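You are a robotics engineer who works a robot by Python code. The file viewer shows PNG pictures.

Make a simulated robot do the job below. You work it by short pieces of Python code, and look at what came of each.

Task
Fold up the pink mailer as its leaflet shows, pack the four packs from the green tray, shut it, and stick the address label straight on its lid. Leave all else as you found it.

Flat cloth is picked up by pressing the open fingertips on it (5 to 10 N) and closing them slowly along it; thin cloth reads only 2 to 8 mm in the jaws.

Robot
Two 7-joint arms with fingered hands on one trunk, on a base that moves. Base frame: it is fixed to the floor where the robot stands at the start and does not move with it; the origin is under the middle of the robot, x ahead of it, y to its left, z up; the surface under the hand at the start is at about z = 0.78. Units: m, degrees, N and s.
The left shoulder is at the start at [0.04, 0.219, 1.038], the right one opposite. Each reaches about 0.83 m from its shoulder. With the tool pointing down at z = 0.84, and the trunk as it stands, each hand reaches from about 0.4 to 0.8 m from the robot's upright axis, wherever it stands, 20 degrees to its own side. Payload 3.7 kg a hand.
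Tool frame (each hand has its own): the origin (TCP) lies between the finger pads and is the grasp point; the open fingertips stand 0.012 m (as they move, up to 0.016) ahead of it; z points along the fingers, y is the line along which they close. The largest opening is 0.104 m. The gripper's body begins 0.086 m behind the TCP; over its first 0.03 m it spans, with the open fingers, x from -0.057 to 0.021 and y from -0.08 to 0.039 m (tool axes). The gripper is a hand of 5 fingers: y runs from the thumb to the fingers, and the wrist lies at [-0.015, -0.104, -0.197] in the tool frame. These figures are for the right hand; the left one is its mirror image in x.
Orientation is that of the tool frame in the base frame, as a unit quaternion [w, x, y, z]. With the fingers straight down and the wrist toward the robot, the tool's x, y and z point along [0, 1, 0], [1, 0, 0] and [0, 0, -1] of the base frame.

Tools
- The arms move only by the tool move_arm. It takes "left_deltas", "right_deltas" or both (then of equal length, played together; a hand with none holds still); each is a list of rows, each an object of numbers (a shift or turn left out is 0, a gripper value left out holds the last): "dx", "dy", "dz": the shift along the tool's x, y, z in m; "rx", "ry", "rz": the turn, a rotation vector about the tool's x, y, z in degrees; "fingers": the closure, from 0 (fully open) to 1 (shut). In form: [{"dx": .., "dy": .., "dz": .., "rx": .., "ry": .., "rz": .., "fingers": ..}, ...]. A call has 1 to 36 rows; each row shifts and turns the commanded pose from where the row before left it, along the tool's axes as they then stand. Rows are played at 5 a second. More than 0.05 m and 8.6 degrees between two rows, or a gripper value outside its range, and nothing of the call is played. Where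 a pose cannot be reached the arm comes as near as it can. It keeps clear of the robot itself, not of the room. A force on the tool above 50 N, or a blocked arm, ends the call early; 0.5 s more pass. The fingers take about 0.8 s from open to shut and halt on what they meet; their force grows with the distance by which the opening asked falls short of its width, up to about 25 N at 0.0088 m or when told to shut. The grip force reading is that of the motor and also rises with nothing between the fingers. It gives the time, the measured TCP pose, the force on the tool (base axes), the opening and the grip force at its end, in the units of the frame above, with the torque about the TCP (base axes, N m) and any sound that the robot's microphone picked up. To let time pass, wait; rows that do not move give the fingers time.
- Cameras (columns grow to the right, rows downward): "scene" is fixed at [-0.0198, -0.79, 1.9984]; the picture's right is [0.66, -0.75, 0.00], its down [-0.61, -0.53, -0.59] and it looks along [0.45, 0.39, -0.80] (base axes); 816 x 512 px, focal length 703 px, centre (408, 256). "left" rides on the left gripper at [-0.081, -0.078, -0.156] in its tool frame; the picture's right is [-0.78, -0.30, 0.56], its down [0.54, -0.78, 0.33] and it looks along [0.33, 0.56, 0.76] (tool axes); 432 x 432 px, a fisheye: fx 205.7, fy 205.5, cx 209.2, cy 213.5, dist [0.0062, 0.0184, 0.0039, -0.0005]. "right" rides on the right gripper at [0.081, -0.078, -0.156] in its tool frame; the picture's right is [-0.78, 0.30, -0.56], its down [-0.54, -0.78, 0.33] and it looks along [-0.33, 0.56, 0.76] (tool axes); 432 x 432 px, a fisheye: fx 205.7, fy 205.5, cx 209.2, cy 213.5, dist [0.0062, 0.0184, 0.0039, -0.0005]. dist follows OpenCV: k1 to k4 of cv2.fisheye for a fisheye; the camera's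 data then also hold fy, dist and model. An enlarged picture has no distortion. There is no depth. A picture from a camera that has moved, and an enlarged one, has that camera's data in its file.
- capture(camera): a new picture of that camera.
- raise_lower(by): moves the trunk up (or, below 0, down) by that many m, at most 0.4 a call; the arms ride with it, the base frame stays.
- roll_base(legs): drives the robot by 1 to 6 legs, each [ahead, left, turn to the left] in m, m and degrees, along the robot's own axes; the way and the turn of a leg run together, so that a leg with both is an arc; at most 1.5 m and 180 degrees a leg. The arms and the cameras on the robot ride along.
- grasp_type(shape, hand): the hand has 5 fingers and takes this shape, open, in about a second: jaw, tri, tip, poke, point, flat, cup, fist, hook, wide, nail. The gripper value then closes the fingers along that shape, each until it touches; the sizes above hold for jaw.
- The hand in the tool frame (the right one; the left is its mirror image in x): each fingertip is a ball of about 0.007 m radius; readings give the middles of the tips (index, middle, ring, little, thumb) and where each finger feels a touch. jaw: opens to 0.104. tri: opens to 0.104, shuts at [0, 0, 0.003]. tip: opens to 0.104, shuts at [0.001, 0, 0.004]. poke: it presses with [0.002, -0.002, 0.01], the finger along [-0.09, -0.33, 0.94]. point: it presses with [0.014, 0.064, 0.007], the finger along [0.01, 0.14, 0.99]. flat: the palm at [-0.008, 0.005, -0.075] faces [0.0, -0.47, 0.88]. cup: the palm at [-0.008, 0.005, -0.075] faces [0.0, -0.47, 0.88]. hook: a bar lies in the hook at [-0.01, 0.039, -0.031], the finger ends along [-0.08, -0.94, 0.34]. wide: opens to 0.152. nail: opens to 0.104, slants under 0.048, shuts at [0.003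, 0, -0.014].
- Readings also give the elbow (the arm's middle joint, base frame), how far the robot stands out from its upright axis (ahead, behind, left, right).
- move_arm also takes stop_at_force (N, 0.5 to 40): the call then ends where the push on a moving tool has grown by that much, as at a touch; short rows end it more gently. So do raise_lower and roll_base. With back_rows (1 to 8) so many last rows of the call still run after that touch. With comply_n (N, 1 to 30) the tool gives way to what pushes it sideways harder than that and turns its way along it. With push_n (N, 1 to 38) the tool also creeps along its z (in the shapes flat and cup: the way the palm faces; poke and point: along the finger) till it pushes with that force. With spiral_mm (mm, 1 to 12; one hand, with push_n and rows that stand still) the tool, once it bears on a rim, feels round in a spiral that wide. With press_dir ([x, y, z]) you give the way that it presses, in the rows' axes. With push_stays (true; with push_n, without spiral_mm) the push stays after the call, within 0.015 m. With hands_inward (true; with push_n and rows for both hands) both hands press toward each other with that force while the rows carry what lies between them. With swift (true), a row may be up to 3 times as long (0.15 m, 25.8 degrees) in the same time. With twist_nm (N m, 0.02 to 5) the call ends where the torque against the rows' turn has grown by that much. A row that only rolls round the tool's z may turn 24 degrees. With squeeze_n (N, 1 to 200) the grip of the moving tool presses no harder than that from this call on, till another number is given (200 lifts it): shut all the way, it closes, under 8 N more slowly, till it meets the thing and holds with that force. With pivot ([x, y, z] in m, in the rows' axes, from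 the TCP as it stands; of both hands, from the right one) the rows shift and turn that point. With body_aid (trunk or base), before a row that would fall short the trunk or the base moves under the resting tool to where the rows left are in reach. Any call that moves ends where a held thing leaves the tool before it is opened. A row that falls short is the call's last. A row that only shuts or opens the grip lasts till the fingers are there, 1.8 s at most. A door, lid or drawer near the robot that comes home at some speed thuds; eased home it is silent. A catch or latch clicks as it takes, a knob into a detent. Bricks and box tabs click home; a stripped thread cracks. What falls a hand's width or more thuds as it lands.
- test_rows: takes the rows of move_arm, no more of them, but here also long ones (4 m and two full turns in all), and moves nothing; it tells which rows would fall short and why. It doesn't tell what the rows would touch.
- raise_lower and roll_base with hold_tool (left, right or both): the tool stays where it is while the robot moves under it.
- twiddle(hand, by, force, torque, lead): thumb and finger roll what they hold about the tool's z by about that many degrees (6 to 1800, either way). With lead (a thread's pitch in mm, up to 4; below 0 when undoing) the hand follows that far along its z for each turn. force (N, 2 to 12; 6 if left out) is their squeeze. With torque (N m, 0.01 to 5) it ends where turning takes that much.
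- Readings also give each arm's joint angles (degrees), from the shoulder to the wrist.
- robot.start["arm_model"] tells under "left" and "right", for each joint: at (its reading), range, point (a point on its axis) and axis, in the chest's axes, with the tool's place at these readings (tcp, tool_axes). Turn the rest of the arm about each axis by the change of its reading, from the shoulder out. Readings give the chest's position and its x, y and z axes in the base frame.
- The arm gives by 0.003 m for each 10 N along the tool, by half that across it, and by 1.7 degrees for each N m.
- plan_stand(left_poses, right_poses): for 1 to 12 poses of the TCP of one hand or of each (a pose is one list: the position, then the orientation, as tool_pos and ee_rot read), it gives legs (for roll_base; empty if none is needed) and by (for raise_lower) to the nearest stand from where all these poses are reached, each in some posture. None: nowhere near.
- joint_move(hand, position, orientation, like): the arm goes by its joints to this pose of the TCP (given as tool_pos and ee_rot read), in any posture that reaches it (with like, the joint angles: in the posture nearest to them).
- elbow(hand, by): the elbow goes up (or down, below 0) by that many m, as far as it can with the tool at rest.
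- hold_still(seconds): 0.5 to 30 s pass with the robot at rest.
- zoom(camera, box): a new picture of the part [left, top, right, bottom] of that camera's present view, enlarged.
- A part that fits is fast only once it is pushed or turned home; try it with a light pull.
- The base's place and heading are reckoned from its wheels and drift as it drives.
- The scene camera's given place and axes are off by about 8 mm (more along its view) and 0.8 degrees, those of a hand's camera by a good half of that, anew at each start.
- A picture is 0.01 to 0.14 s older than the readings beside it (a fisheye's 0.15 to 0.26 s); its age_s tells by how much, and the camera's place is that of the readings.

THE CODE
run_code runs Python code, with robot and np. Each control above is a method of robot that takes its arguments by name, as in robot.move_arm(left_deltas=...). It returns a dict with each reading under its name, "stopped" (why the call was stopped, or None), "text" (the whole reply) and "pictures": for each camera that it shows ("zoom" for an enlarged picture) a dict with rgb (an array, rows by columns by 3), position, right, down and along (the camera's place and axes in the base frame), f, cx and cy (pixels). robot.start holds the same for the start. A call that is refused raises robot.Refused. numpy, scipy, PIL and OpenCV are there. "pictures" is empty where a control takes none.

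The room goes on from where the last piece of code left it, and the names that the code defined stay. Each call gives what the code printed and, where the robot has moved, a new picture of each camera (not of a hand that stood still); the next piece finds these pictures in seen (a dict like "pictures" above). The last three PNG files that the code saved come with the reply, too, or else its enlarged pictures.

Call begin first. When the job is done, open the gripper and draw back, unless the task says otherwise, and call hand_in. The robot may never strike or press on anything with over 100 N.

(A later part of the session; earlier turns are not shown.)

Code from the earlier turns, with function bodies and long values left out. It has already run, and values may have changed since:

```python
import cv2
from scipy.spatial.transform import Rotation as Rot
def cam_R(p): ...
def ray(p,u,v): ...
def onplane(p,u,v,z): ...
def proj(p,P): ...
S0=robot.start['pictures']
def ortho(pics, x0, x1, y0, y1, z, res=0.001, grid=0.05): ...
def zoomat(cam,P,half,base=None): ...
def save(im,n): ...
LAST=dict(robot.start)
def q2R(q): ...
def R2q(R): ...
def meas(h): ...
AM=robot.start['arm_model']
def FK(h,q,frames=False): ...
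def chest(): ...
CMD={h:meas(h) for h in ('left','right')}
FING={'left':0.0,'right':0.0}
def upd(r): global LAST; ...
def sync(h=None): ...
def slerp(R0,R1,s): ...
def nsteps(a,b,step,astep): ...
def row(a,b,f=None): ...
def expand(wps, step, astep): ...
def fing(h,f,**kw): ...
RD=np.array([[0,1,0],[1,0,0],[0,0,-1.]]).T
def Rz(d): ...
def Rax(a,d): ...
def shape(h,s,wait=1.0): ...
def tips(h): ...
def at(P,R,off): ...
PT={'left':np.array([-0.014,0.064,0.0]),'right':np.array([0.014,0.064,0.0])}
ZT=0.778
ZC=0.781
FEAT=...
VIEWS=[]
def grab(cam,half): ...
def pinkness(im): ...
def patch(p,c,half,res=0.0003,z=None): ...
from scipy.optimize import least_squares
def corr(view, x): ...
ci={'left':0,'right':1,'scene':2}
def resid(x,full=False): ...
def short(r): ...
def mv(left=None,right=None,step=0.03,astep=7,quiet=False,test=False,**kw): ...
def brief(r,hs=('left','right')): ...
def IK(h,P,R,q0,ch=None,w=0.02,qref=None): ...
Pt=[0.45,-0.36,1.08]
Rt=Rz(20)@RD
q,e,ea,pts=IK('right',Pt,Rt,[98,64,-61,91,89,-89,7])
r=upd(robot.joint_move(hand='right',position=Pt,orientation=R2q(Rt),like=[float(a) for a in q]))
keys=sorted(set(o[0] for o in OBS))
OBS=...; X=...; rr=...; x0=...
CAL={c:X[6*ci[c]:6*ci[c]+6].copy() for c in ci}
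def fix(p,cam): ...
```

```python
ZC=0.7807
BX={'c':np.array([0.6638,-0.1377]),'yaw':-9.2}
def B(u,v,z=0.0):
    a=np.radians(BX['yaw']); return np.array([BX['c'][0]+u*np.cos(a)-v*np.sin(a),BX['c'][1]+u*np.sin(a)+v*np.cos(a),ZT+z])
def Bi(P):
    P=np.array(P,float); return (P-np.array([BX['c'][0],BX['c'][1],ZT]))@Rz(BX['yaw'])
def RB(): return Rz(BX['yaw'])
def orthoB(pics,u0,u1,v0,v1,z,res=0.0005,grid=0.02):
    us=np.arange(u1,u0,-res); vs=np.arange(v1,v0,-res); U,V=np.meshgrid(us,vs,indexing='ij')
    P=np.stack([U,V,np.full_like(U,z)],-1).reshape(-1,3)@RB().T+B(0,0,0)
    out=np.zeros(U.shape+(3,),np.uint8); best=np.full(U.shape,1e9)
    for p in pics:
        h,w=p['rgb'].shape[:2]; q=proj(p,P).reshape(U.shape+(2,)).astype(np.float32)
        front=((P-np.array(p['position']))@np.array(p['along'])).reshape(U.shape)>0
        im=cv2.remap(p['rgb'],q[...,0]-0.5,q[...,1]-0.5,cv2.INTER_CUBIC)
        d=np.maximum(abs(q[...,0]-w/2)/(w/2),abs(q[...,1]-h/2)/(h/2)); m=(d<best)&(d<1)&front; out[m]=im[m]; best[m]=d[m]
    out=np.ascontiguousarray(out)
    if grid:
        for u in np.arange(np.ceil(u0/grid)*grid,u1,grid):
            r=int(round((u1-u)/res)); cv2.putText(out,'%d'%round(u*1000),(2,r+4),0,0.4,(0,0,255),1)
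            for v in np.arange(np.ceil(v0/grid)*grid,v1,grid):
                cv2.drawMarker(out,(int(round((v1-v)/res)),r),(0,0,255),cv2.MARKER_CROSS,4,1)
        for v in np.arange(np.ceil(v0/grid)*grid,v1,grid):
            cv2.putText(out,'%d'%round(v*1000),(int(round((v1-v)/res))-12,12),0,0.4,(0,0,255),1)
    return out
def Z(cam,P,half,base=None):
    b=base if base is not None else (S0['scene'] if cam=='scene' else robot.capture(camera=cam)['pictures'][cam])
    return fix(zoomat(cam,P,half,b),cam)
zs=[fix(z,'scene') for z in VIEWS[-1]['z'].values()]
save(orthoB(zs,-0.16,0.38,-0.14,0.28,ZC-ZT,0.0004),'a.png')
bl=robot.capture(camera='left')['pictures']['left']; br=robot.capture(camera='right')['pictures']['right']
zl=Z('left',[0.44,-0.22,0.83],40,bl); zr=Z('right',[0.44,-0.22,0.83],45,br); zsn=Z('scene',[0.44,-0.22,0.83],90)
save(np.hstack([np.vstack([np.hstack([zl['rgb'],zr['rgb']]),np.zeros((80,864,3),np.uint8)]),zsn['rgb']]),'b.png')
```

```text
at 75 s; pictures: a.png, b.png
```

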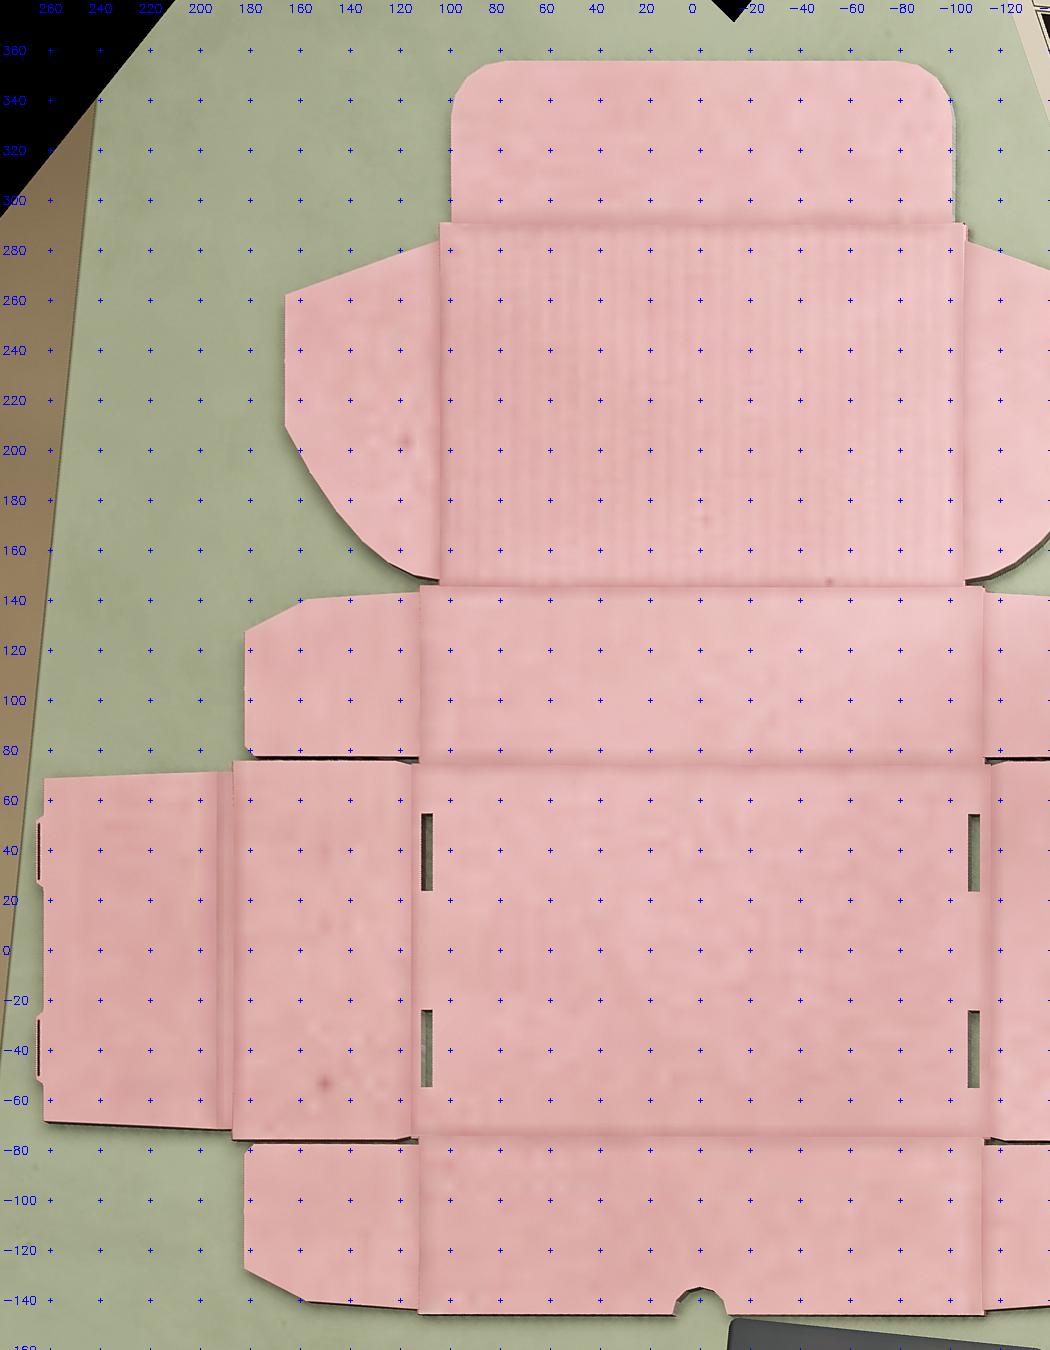

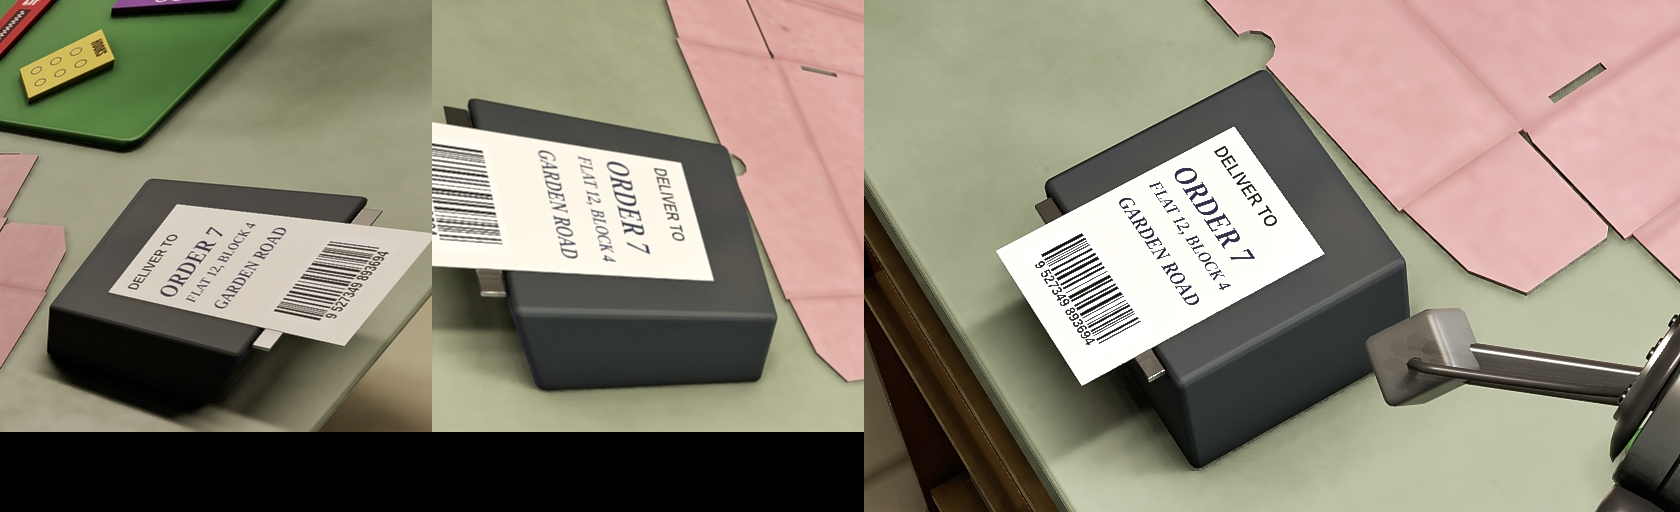

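```python
def tri(obs):
    A=np.zeros((3,3)); b=np.zeros(3)
    for p,u,v in obs:
        d=ray(p,u,v); M=np.eye(3)-np.outer(d,d); A+=M; b+=M@np.array(p['position'])
    P=np.linalg.solve(A,b)
    e=[np.linalg.norm(np.cross(ray(p,u,v),P-np.array(p['position']))) for p,u,v in obs]
    return P,np.round(np.array(e)*1000,1)
print('farL',tri([(zl,109,291),(zsn,371,127),(zr,249,163)]))
print('farR',tri([(zl,176,205),(zsn,460,253),(zr,281,280)]))
print('nearL',tri([(zl,344,345),(zsn,133,252)]))
print('disp farL',tri([(zl,52,309),(zsn,1267-864,71),(zr,728-432,149)]))
print('disp farR',tri([(zl,151,181),(zsn,1404-864,261),(zr,775-432,316)]))
print('disp nearR',tri([(zl,365,198),(zsn,1176-864,383),(zr,518-432,310)]))
shape('left','nail'); fing('left',0.55)
mv(left=[([0.60,0.0,0.98],Rz(0)@RD)],right=[([0.60,-0.33,0.95],Rz(70)@RD)],quiet=True)
mv(right=[([0.68,-0.20,0.83],Rz(90)@RD)]); upd(robot.hold_still(seconds=0.6))
def orthoP(pics,O,ex,ey,x0,x1,y0,y1,res=0.0002,grid=0.01):
    # plane through O; picture right = ex, down = ey
    xs=np.arange(x0,x1,res); ys=np.arange(y0,y1,res); Xg,Yg=np.meshgrid(xs,ys)
    P=(np.array(O)+Xg[...,None]*np.array(ex)+Yg[...,None]*np.array(ey)).reshape(-1,3)
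    out=np.zeros(Xg.shape+(3,),np.uint8); best=np.full(Xg.shape,1e9)
    for p in pics:
        h,w=p['rgb'].shape[:2]; q=proj(p,P).reshape(Xg.shape+(2,)).astype(np.float32)
        im=cv2.remap(p['rgb'],q[...,0]-0.5,q[...,1]-0.5,cv2.INTER_CUBIC)
        d=np.maximum(abs(q[...,0]-w/2)/(w/2),abs(q[...,1]-h/2)/(h/2)); m=(d<best)&(d<1); out[m]=im[m]; best[m]=d[m]
    out=np.ascontiguousarray(out)
    if grid:
        for y in np.arange(np.ceil(y0/grid)*grid,y1,grid):
            r=int(round((y-y0)/res)); cv2.putText(out,'%d'%round(y*1000),(2,r+4),0,0.4,(0,255,255),1)
            for x in np.arange(np.ceil(x0/grid)*grid,x1,grid): cv2.drawMarker(out,(int(round((x-x0)/res)),r),(0,255,255),cv2.MARKER_CROSS,4,1)
        for x in np.arange(np.ceil(x0/grid)*grid,x1,grid): cv2.putText(out,'%d'%round(x*1000),(int(round((x-x0)/res))-12,12),0,0.4,(0,255,255),1)
    return out
def gam(im,g=0.6): return (255*(im/255.)**g).astype(np.uint8)
def handview():
    p,R=meas('left'); b=robot.capture(camera='right')['pictures']['right']
    zs=[Z('right',p+R@[0,y,z],36,b) for y,z in((-0.04,-0.02),(0.04,-0.02),(-0.04,-0.08),(0.04,-0.08))]
    im=gam(orthoP(zs,p,R[:,1],R[:,2],-0.09,0.09,-0.11,0.025,0.0002))
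    for t in LAST['left_fingertips']: cv2.circle(im,(int((t[1]+0.09)/0.0002),int((t[2]+0.11)/0.0002)),35,(255,0,0),1)
    return im
save(handview(),'a.png'); print(LAST['left_fingertips'])
```

```text
farL (array([ 0.45415992, -0.17866797,  0.8540797 ]), array([0.4, 0.3, 0.8]))
farR (array([ 0.434836  , -0.25117156,  0.85313654]), array([0.2, 0.4, 0.6]))
nearL (array([ 0.34374843, -0.14902083,  0.85303433]), array([0.2, 0.2]))
disp farL (array([ 0.48561344, -0.16534455,  0.84925873]), array([2.1, 0.2, 1.9]))
disp farR (array([ 0.45465295, -0.27722641,  0.85052065]), array([1.6, 0.4, 1.1]))
disp nearR (array([ 0.35211163, -0.24959866,  0.85124252]), array([0.4, 1.7, 1.5]))
t=82.2 stop=
 r p=[0.635, -0.2725, 0.897] err=[-45.0, -72.5, 67.0] 10.9d F=[-0.7, -0.2, 0.0] gap=0.0 grip=0.2 q=[94, 20, -67, 12, 104, -96, -83]
  right hand out of reach, approached as far as the arm can: row 4 (row 4: the arm is stretched; short by 0.025 m and 3.0 degrees)
[[-0.0011, 0.0308, -0.0147], [0.0092, -0.0036, -0.0468], [0.0246, -0.0073, -0.0558], [0.0355, -0.0085, -0.0607], [-0.0013, -0.031, -0.0146]]
at 83 s; pictures: scene, right, left, a.png
```

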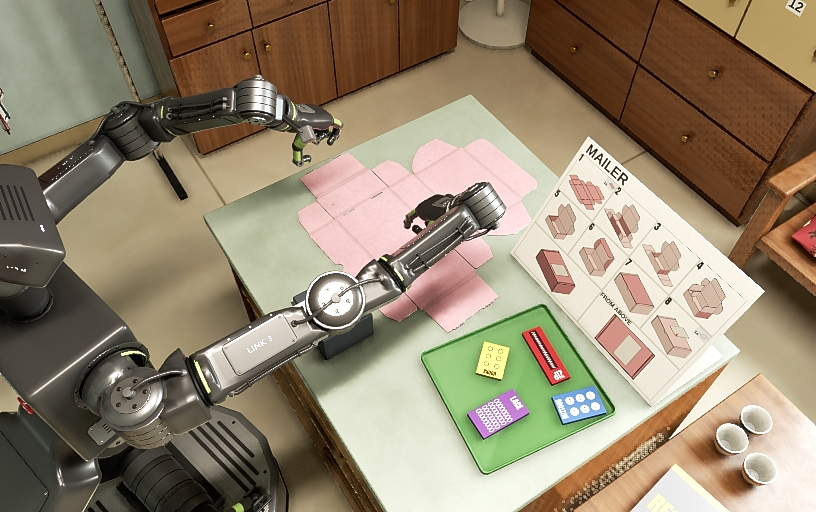

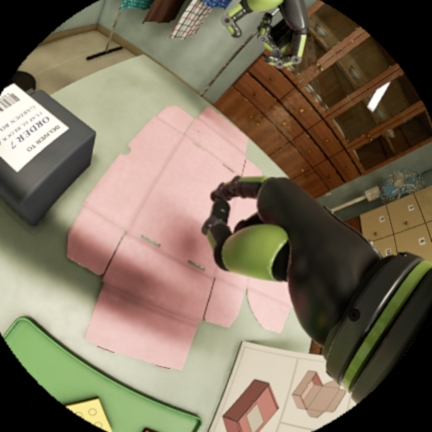

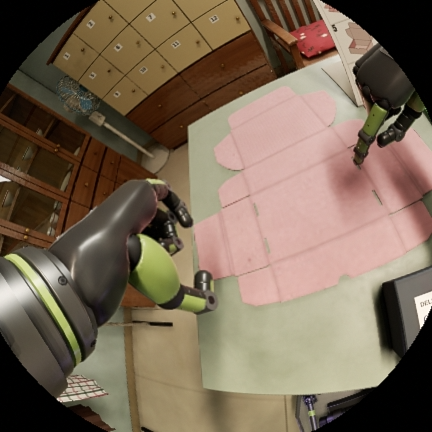

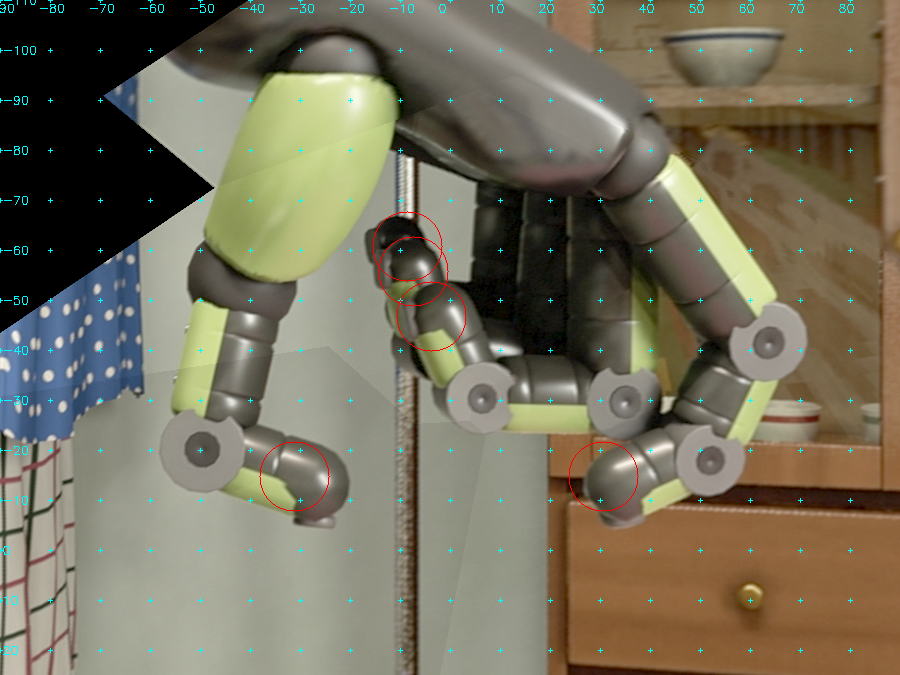

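```python
mv(right=[([0.45,-0.42,1.0],Rz(20)@RD)],left=[([0.36,0.22,0.98],Rz(-20)@RD)]); upd(robot.hold_still(seconds=0.5))
bl=fix(robot.capture(camera='left')['pictures']['left'],'left'); br=fix(robot.capture(camera='right')['pictures']['right'],'right')
z=robot.zoom(camera='scene',box=[110,200,450,512])['pictures']['zoom']; save(gam(z['rgb']),'a.png')
z1=robot.zoom(camera='left',box=[230,200,430,400])['pictures']['zoom']; z2=robot.zoom(camera='right',box=[0,180,200,380])['pictures']['zoom']
save(gam(np.hstack([z1['rgb'],z2['rgb']])),'b.png')
print(LAST['stands out'])
```

```text
t=86.2 stop=
 l p=[0.3587, 0.2185, 0.9778] err=[-1.3, -1.5, -2.2] 0.3d F=[0.2, -0.1, 0.3] gap=0.0454 grip=0.0 q=[78, 67, -41, 135, 87, -95, 45]
 r p=[0.448, -0.4199, 1.0003] err=[-2.0, 0.1, 0.3] 0.4d F=[-0.2, -0.7, -0.4] gap=0.0 grip=0.0 q=[90, 81, -60, 98, 96, -83, -2]
[0.513, 0.41, 0.579, 0.591]
at 87 s; pictures: scene, right, left, a.png, b.png
```

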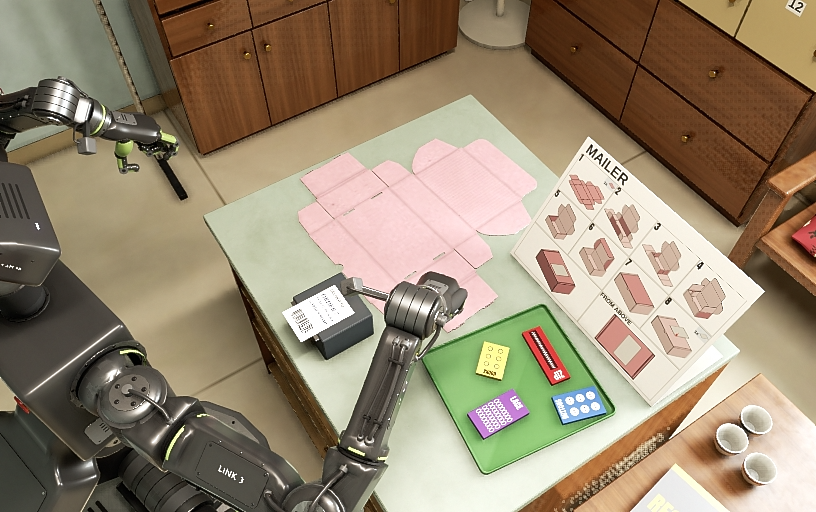

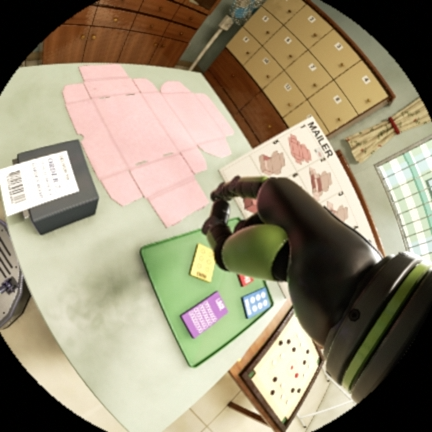

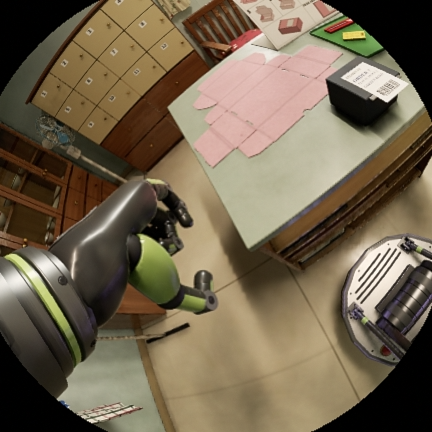

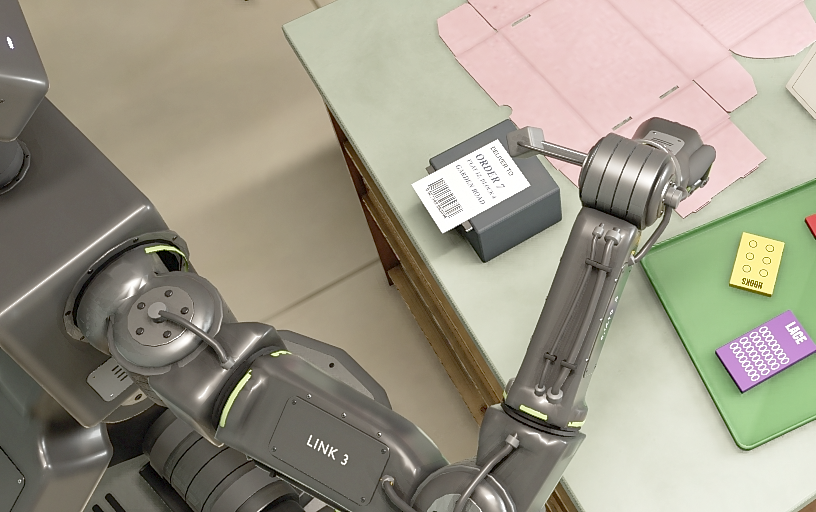

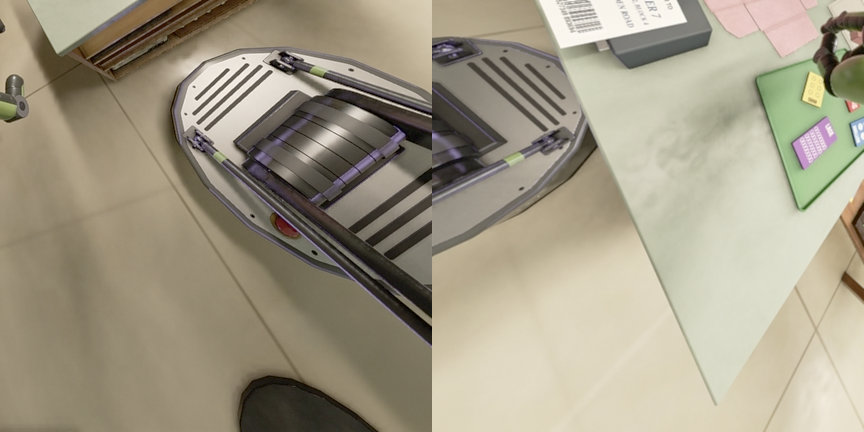

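```python
z1f=fix(z1,'left'); z2f=fix(z2,'right')
a=gam(ortho([bl],-0.3,0.7,-0.6,0.6,0.0,0.002,0.1)); b=gam(ortho([bl],-0.3,0.7,-0.6,0.6,0.2,0.002,0.1)); c=gam(ortho([br],-0.3,0.7,-0.6,0.6,0.2,0.002,0.1)); d=gam(ortho([fix(robot.capture(camera='scene')['pictures']['scene'],'scene')],-0.3,0.7,-0.6,0.6,0.2,0.002,0.1))
save(np.vstack([np.hstack([a,b]),np.hstack([c,d])]),'a.png')
```

```text
at 87 s; pictures: a.png
```

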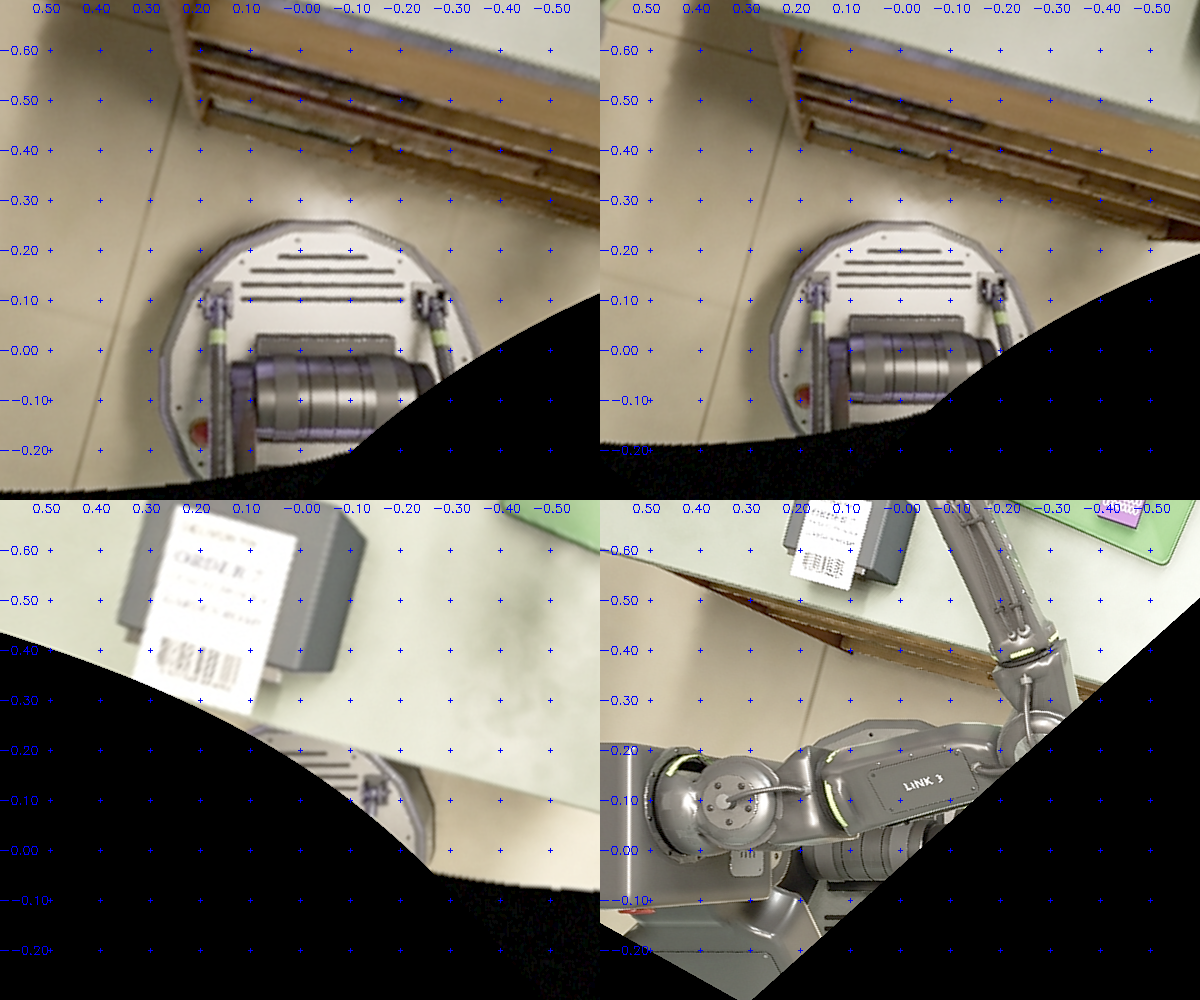

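```python
mv(left=[([0.42,0.20,0.98],Rz(-20)@RD)],quiet=True)
r=upd(robot.roll_base(legs=[[0.0,-0.04,0],[0,0,-10],[0.078,0.011,0]],stop_at_force=10)); sync(); brief(r); print(r['robot x, y, heading'])
mv(left=[([0.58,0.08,0.95],Rz(-35)@RD)],right=[([0.47,-0.50,1.0],Rz(35)@RD)],quiet=True); upd(robot.hold_still(seconds=0.6))
XREF=X.copy(); KREF=list(keys)
def register(cams=('left',)):
    # match flat blank against the scene mosaic, gives 2D offsets
    out=[]
    for cam in cams:
        b=robot.capture(camera=cam)['pictures'][cam]
        for k,xy in FEAT.items():
            u,v=proj(b,[xy[0],xy[1],ZC])[0]
            if np.hypot(u-b['cx'],v-b['cy'])>185: continue
            T=pinkness(patch(fix(VIEWS[13]['z'][k],'scene'),xy,0.02)).astype(np.float32)
            I=pinkness(patch(Z(cam,[xy[0],xy[1],ZC],36,b),xy,0.04)).astype(np.float32)
            m=cv2.matchTemplate(I,T,cv2.TM_CCOEFF_NORMED); _,mx,_,loc=cv2.minMaxLoc(m)
            off=-(np.array([loc[1],loc[0]])-(np.array(m.shape)-1)/2)*0.0003
            if mx>0.85: out.append((cam,k,np.array(xy),off)); print(cam,k,np.round(off*1000,1),round(mx,2))
    return out
RG=register(('left','right'))
save(np.zeros((8,8,3),np.uint8),'z.png')
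```

```text
t=92.8 stop=
 l p=[0.5254, 0.0819, 0.9795] err=[0.0, 0.0, 0.0] 0.0d F=[0.2, -0.3, -0.5] gap=0.0454 grip=0.1 q=[79, 57, -46, 125, 79, -96, 42]
 r p=[0.447, -0.5331, 0.9998] err=[0.0, 0.0, 0.0] 0.0d F=[0.2, 1.0, -0.9] gap=0.0 grip=0.1 q=[90, 81, -60, 98, 96, -83, -2]
[0.0757, -0.0435, -9.9]
left sLb [-0.3  3.3] 0.89
left sLf [-0.  3.] 0.93
left sRb [0.9 3.3] 0.97
left sRf [0.6 3.3] 0.97
left notch [0.9 3.3] 0.97
left lidL [0.3 3.9] 0.97
left tkL [0.6 4.2] 0.99
left tkR [1.2 3.9] 0.98
left eLf [-0.3  3. ] 0.99
left eLb [-0.6  3.3] 0.92
left eRb [1.2 3. ] 0.9
left eRf [0.9 2.4] 0.94
left iRb [2.1 2.4] 0.99
right sRb [-0.3  2.4] 0.87
right sRf [-0.3  2.1] 0.87
right notch [-1.5  1.8] 0.99
right lidL [1.8 6.9] 0.96
right tkL [2.4 6.3] 0.99
right tkR [0.6 3.3] 0.99
right eLf [-1.2  6. ] 0.97
right eLb [1.5 6.6] 0.99
right eRb [-0.   1.8] 0.91
right eRf [-0.3  0.9] 0.97
right iLf [-2.4  3. ] 0.87
right iRb [-0.   1.8] 1.0
at 95 s; pictures: scene, right, left, z.png
```

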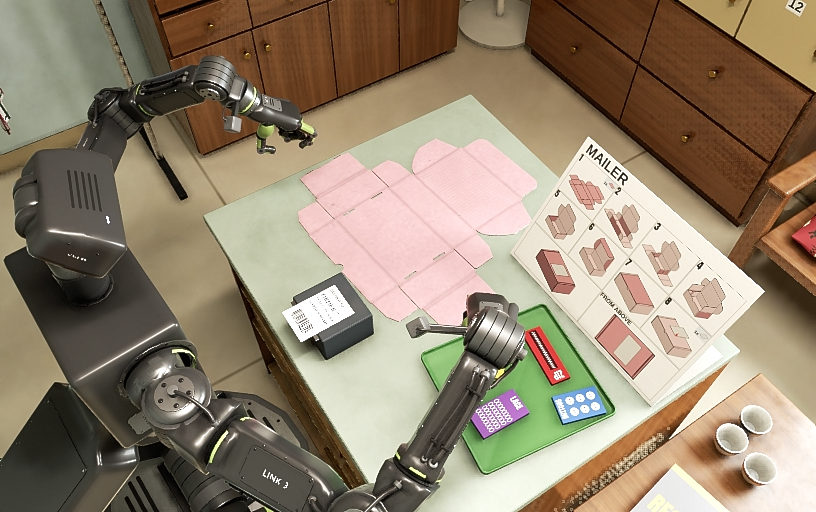

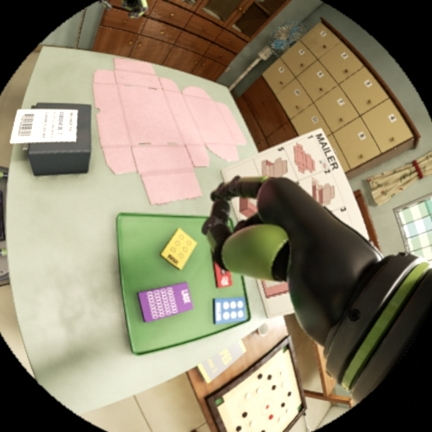

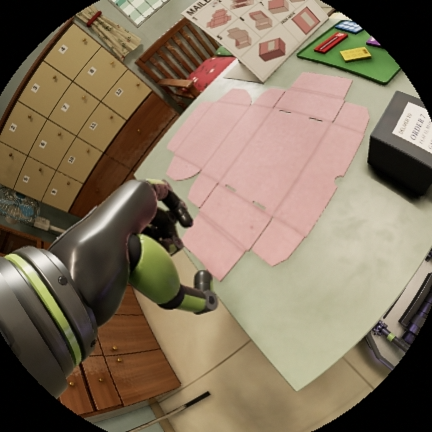

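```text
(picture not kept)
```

```python
REG={'d':np.array([0.0003,0.003,0.0]),'yaw':0.15,'c':np.array([0.66,-0.14,0])}
def fix(p,cam):
    p=dict(p); Rc=cam_R(p); x=CAL[cam]; pos=np.array(p['position'])+Rc@x[:3]; Rn=Rc@Rot.from_rotvec(x[3:]).as_matrix()
    if cam=='scene':
        G=Rz(REG['yaw']); pos=G@(pos-REG['c'])+REG['c']+REG['d']; Rn=G@Rn
    p['position']=pos; p['right'],p['down'],p['along']=Rn.T; return p
BX['c']=np.array([0.6641,-0.1347]); BX['yaw']=-9.05
def Rx(d): return Rot.from_euler('x',d,degrees=True).as_matrix()
def Ry(d): return Rot.from_euler('y',d,degrees=True).as_matrix()
def O(yaw,tilt=0,roll=0):
    # yaw relative to box; tilt>0: fingers point forward (wrist lower); roll about the heading
    return Rz(BX['yaw']+yaw)@Rx(roll)@RD@Rx(-tilt)
def tipB(h): return np.round(Bi(tips(h))*1000,1)
def touchB(h,r=None):
    t=(r or LAST).get(h+'_touch'); p,R=meas(h)
    return None if t is None else [None if a is None else np.round(Bi(p+R@np.array(a))*1000,1).tolist() for a in t]
def upd(r):
    for k in [k for k in LAST if k.endswith('_touch') or 'mean force' in k]: del LAST[k]
    for k,v in r.items():
        if k!='pictures': LAST[k]=v
    return r
Rr=O(55,-5)
mv(right=[(at(B(0,-0.05,0.06),Rr,PT['right']),Rr)],left=[(at(B(-0.17,0.09,0.08),O(-20,10),[0,-0.031,-0.0146]),O(-20,10))])
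r=mv(right=[(at(B(0,-0.05,0.015),Rr,PT['right']),Rr)],quiet=True)
r=mv(right=[(at(B(0,-0.05,0.002),Rr,PT['right']),Rr)],step=0.002,stop_at_force=2.5); print(tipB('right')[0],touchB('right'))
```

```text
t=98.1 stop=
 l p=[0.5397, -0.035, 0.8475] err=[0.4, 0.1, -1.5] 0.1d F=[-0.2, 1.0, 0.2] gap=0.0454 grip=0.1 q=[61, 41, -60, 129, 38, -85, 56]
 r p=[0.6227, -0.2397, 0.8423] err=[0.7, -0.1, -1.3] 0.2d F=[-0.5, -1.6, 0.0] gap=0.0 grip=0.0 q=[79, 32, -71, 80, 84, -70, -11]
t=100.3 stop=stopped in row 4 (right hand): the force on the tool changed by as much as was asked; the commanded pose now l
 r p=[0.6231, -0.2408, 0.7941] err=[1.1, -1.2, 8.5] 0.4d F=[0.6, -0.1, 1.3] gap=0.0 grip=0.0 q=[76, 32, -74, 79, 84, -64, -12]
  right_touch: [[0.0141, 0.0628, 0.0062], None, None, None, None]
[  0.8 -51.8  10.9] [[0.6, -52.5, 4.6], None, None, None, None]
at 100 s; pictures: scene, right, left
```

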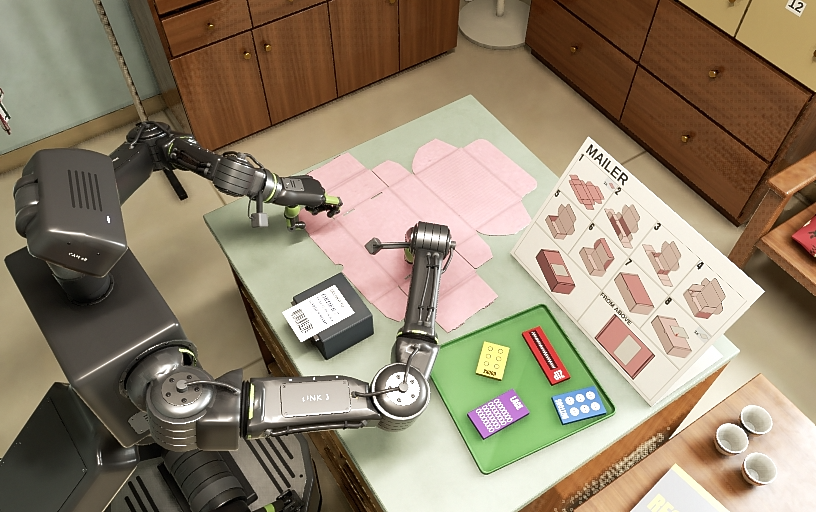

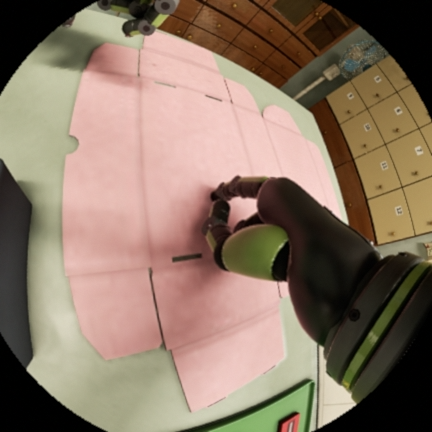

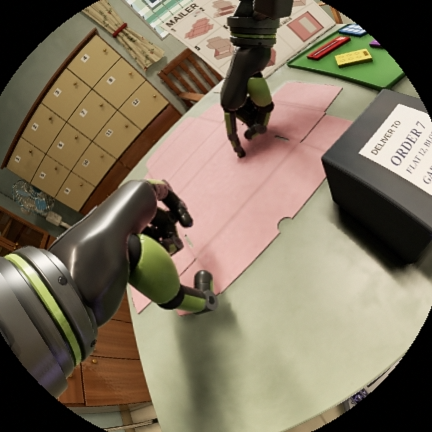

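```python
def hold(h,n=9,rows=8,dirw=(0,0,-1)):
    p,R=meas(h); d=R.T@np.array(dirw,float)
    r=upd(robot.move_arm(**{h+'_deltas':[{}]*rows},push_n=n,push_stays=True,press_dir=[float(a) for a in d])); sync(h); brief(r,(h,)); return r
try: hold('right')
except robot.Refused as e: print(e)
print(tipB('right')[0])
TH=np.array([0,-0.031,-0.0146]); Rl=O(-20,10)
mv(left=[(at(B(-0.162,0.09,0.02),Rl,TH),Rl)],quiet=True)
r=mv(left=[(at(B(-0.162,0.09,0.003),Rl,TH),Rl)],step=0.0015,stop_at_force=2); print(tipB('left')[[0,4]],touchB('left'))
b=robot.capture(camera='left')['pictures']['left']; b2=robot.capture(camera='right')['pictures']['right']
save(gam(np.hstack([Z('left',B(-0.155,0.09,0.005),36,b)['rgb'],Z('right',B(-0.155,0.09,0.005),30,b2)['rgb']]),0.8),'a.png')
```

```text
t=102.4 stop=
 r p=[0.6235, -0.2401, 0.7925] err=[0.0, 0.0, 0.0] 0.0d F=[-1.5, -1.5, 9.9] gap=0.0 grip=0.1 q=[76, 33, -74, 80, 84, -63, -13]
  left_mean force: [0.05, 0.29, 0.15]
  right_mean force: [-1.14, -1.96, 7.61]
  right_still pressing with: 9
  right_touch: [[0.0146, 0.0665, 0.0052], None, None, None, None]
[  0.4 -51.6  10.6]
t=105.6 stop=stopped in row 8 (left hand): the force on the tool changed by as much as was asked; the commanded pose now li
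 l p=[0.5482, -0.0358, 0.7791] err=[1.0, 0.6, 7.1] 0.1d F=[-0.7, -1.1, 1.5] gap=0.0454 grip=0.0 q=[54, 42, -65, 125, 29, -76, 56]
  left_touch: [None, None, None, None, [0.003, -0.0335, -0.0071]]
  right_still pressing with: 9
  right_touch: [[0.0151, 0.0683, 0.005], None, None, None, None]
[[-104.3   68.9   20.9]
 [-161.5   89.5   10.2]] [None, None, None, None, [-161.1, 94.0, 2.4]]
at 106 s; pictures: scene, right, left, a.png
```

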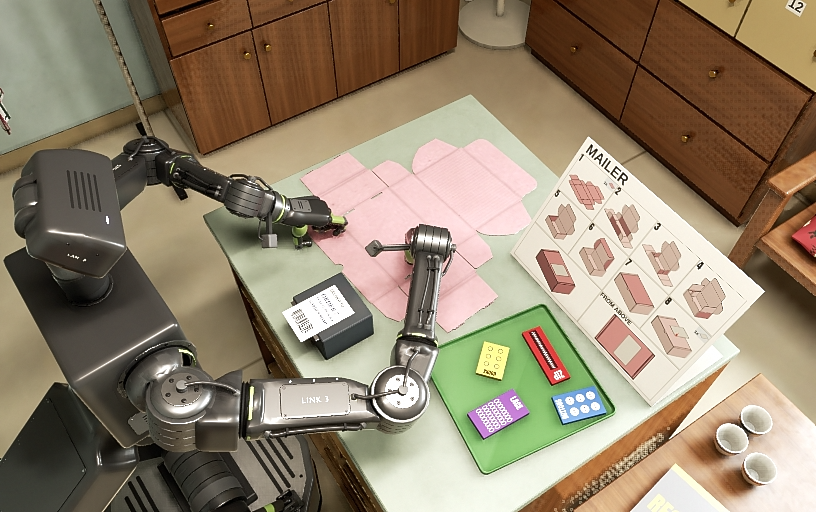

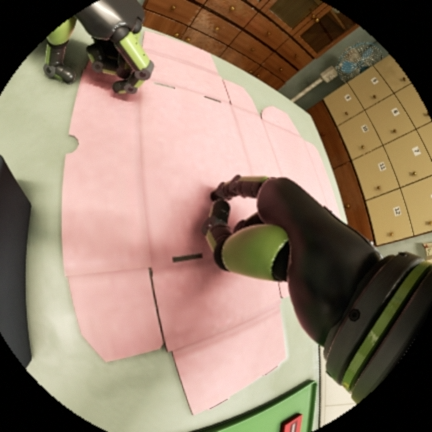

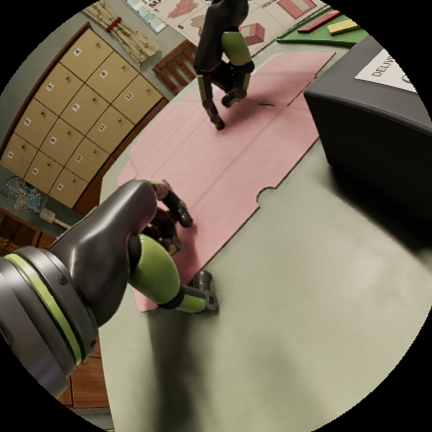

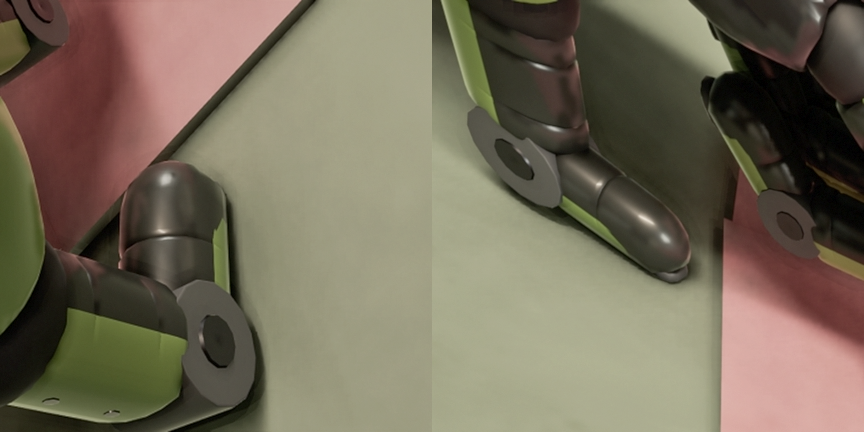

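```python
U=RB()[:,0]; V=RB()[:,1]; W=np.array([0,0,1.])
def rel(h,du=0,dv=0,dz=0): return (CMD[h][0]+RB()@np.array([du,dv,dz]),None)
def stat(h,i=4):
    print(h[0],'tip',tipB(h)[i].tolist(),'F',np.round(np.array(LAST[h+'_ft_force'])@RB(),1).tolist(),'touch',[(j,t) for j,t in enumerate(touchB(h) or []) if t])
ims=[]
for k in range(5):
    r=mv(left=[rel('left',0.004,0,0)],step=0.001,quiet=True,stop_at_force=5); stat('left')
    b2=robot.capture(camera='right')['pictures']['right']; ims.append(Z('right',B(-0.15,0.09,0.005),20,b2)['rgb'])
    if r['bad']: break
save(gam(np.hstack(ims[-4:]),0.8),'a.png')
```

```text
l tip [-157.2, 89.7, 10.1] F [0.3, 0.2, 0.3] touch []
l tip [-154.2, 88.9, 9.7] F [-1.0, 0.4, 1.7] touch [(4, [-150.2, 92.1, 1.2])]
l tip [-150.6, 88.6, 11.0] F [-2.8, 1.2, 1.7] touch [(4, [-145.8, 91.7, 3.0])]
l tip [-147.0, 88.5, 9.9] F [-5.1, 1.8, 2.6] touch [(4, [-142.7, 91.0, 1.9])]
l tip [-143.9, 87.3, 10.8] F [-5.1, 1.4, 2.5] touch [(4, [-139.6, 89.4, 2.6])]
at 112 s; pictures: scene, right, left, a.png
```

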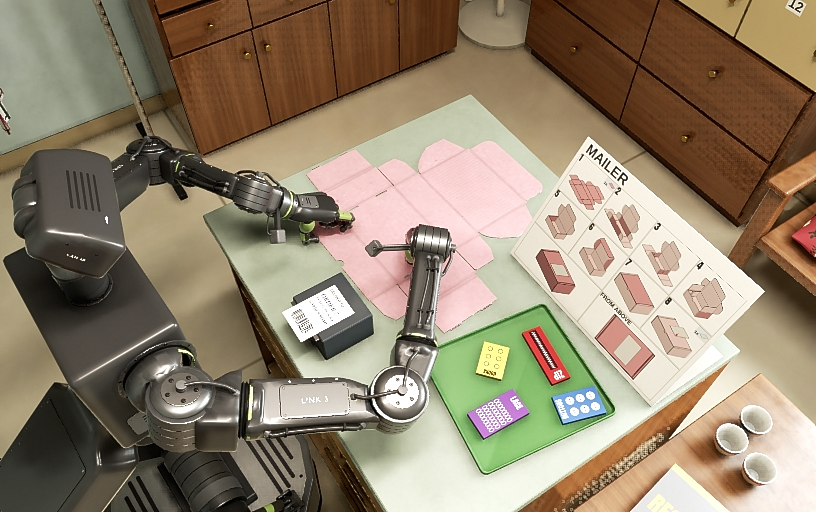

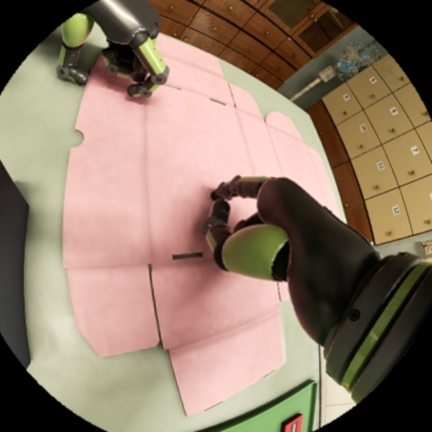

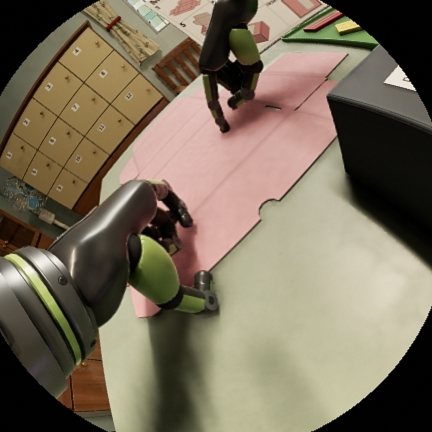

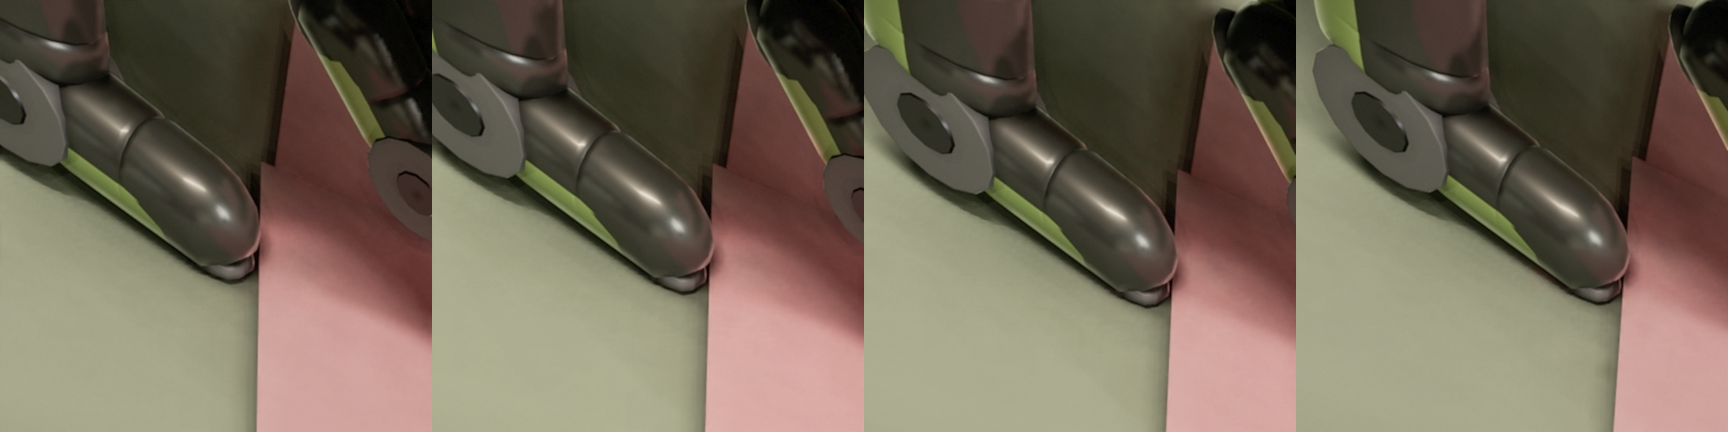

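```python
ims=[]
for k in range(4):
    r=mv(left=[rel('left',0.0003*(k+1),0,0.004)],step=0.002,quiet=True); stat('left')
    b2=robot.capture(camera='right')['pictures']['right']; ims.append(Z('right',B(-0.14,0.09,0.01),24,b2)['rgb'])
    if r['bad']: break
save(gam(np.hstack(ims[-4:]),0.8),'a.png')
```

```text
l tip [-143.3, 89.5, 12.0] F [-4.1, 0.2, 0.1] touch [(4, [-136.7, 91.0, 4.3])]
l tip [-139.3, 90.2, 18.1] F [0.8, -0.1, 0.2] touch []
l tip [-139.0, 89.4, 21.3] F [-0.3, 0.1, -0.3] touch []
l tip [-138.7, 89.7, 24.6] F [0.5, 0.3, -0.2] touch []
at 115 s; pictures: scene, left, a.png
```

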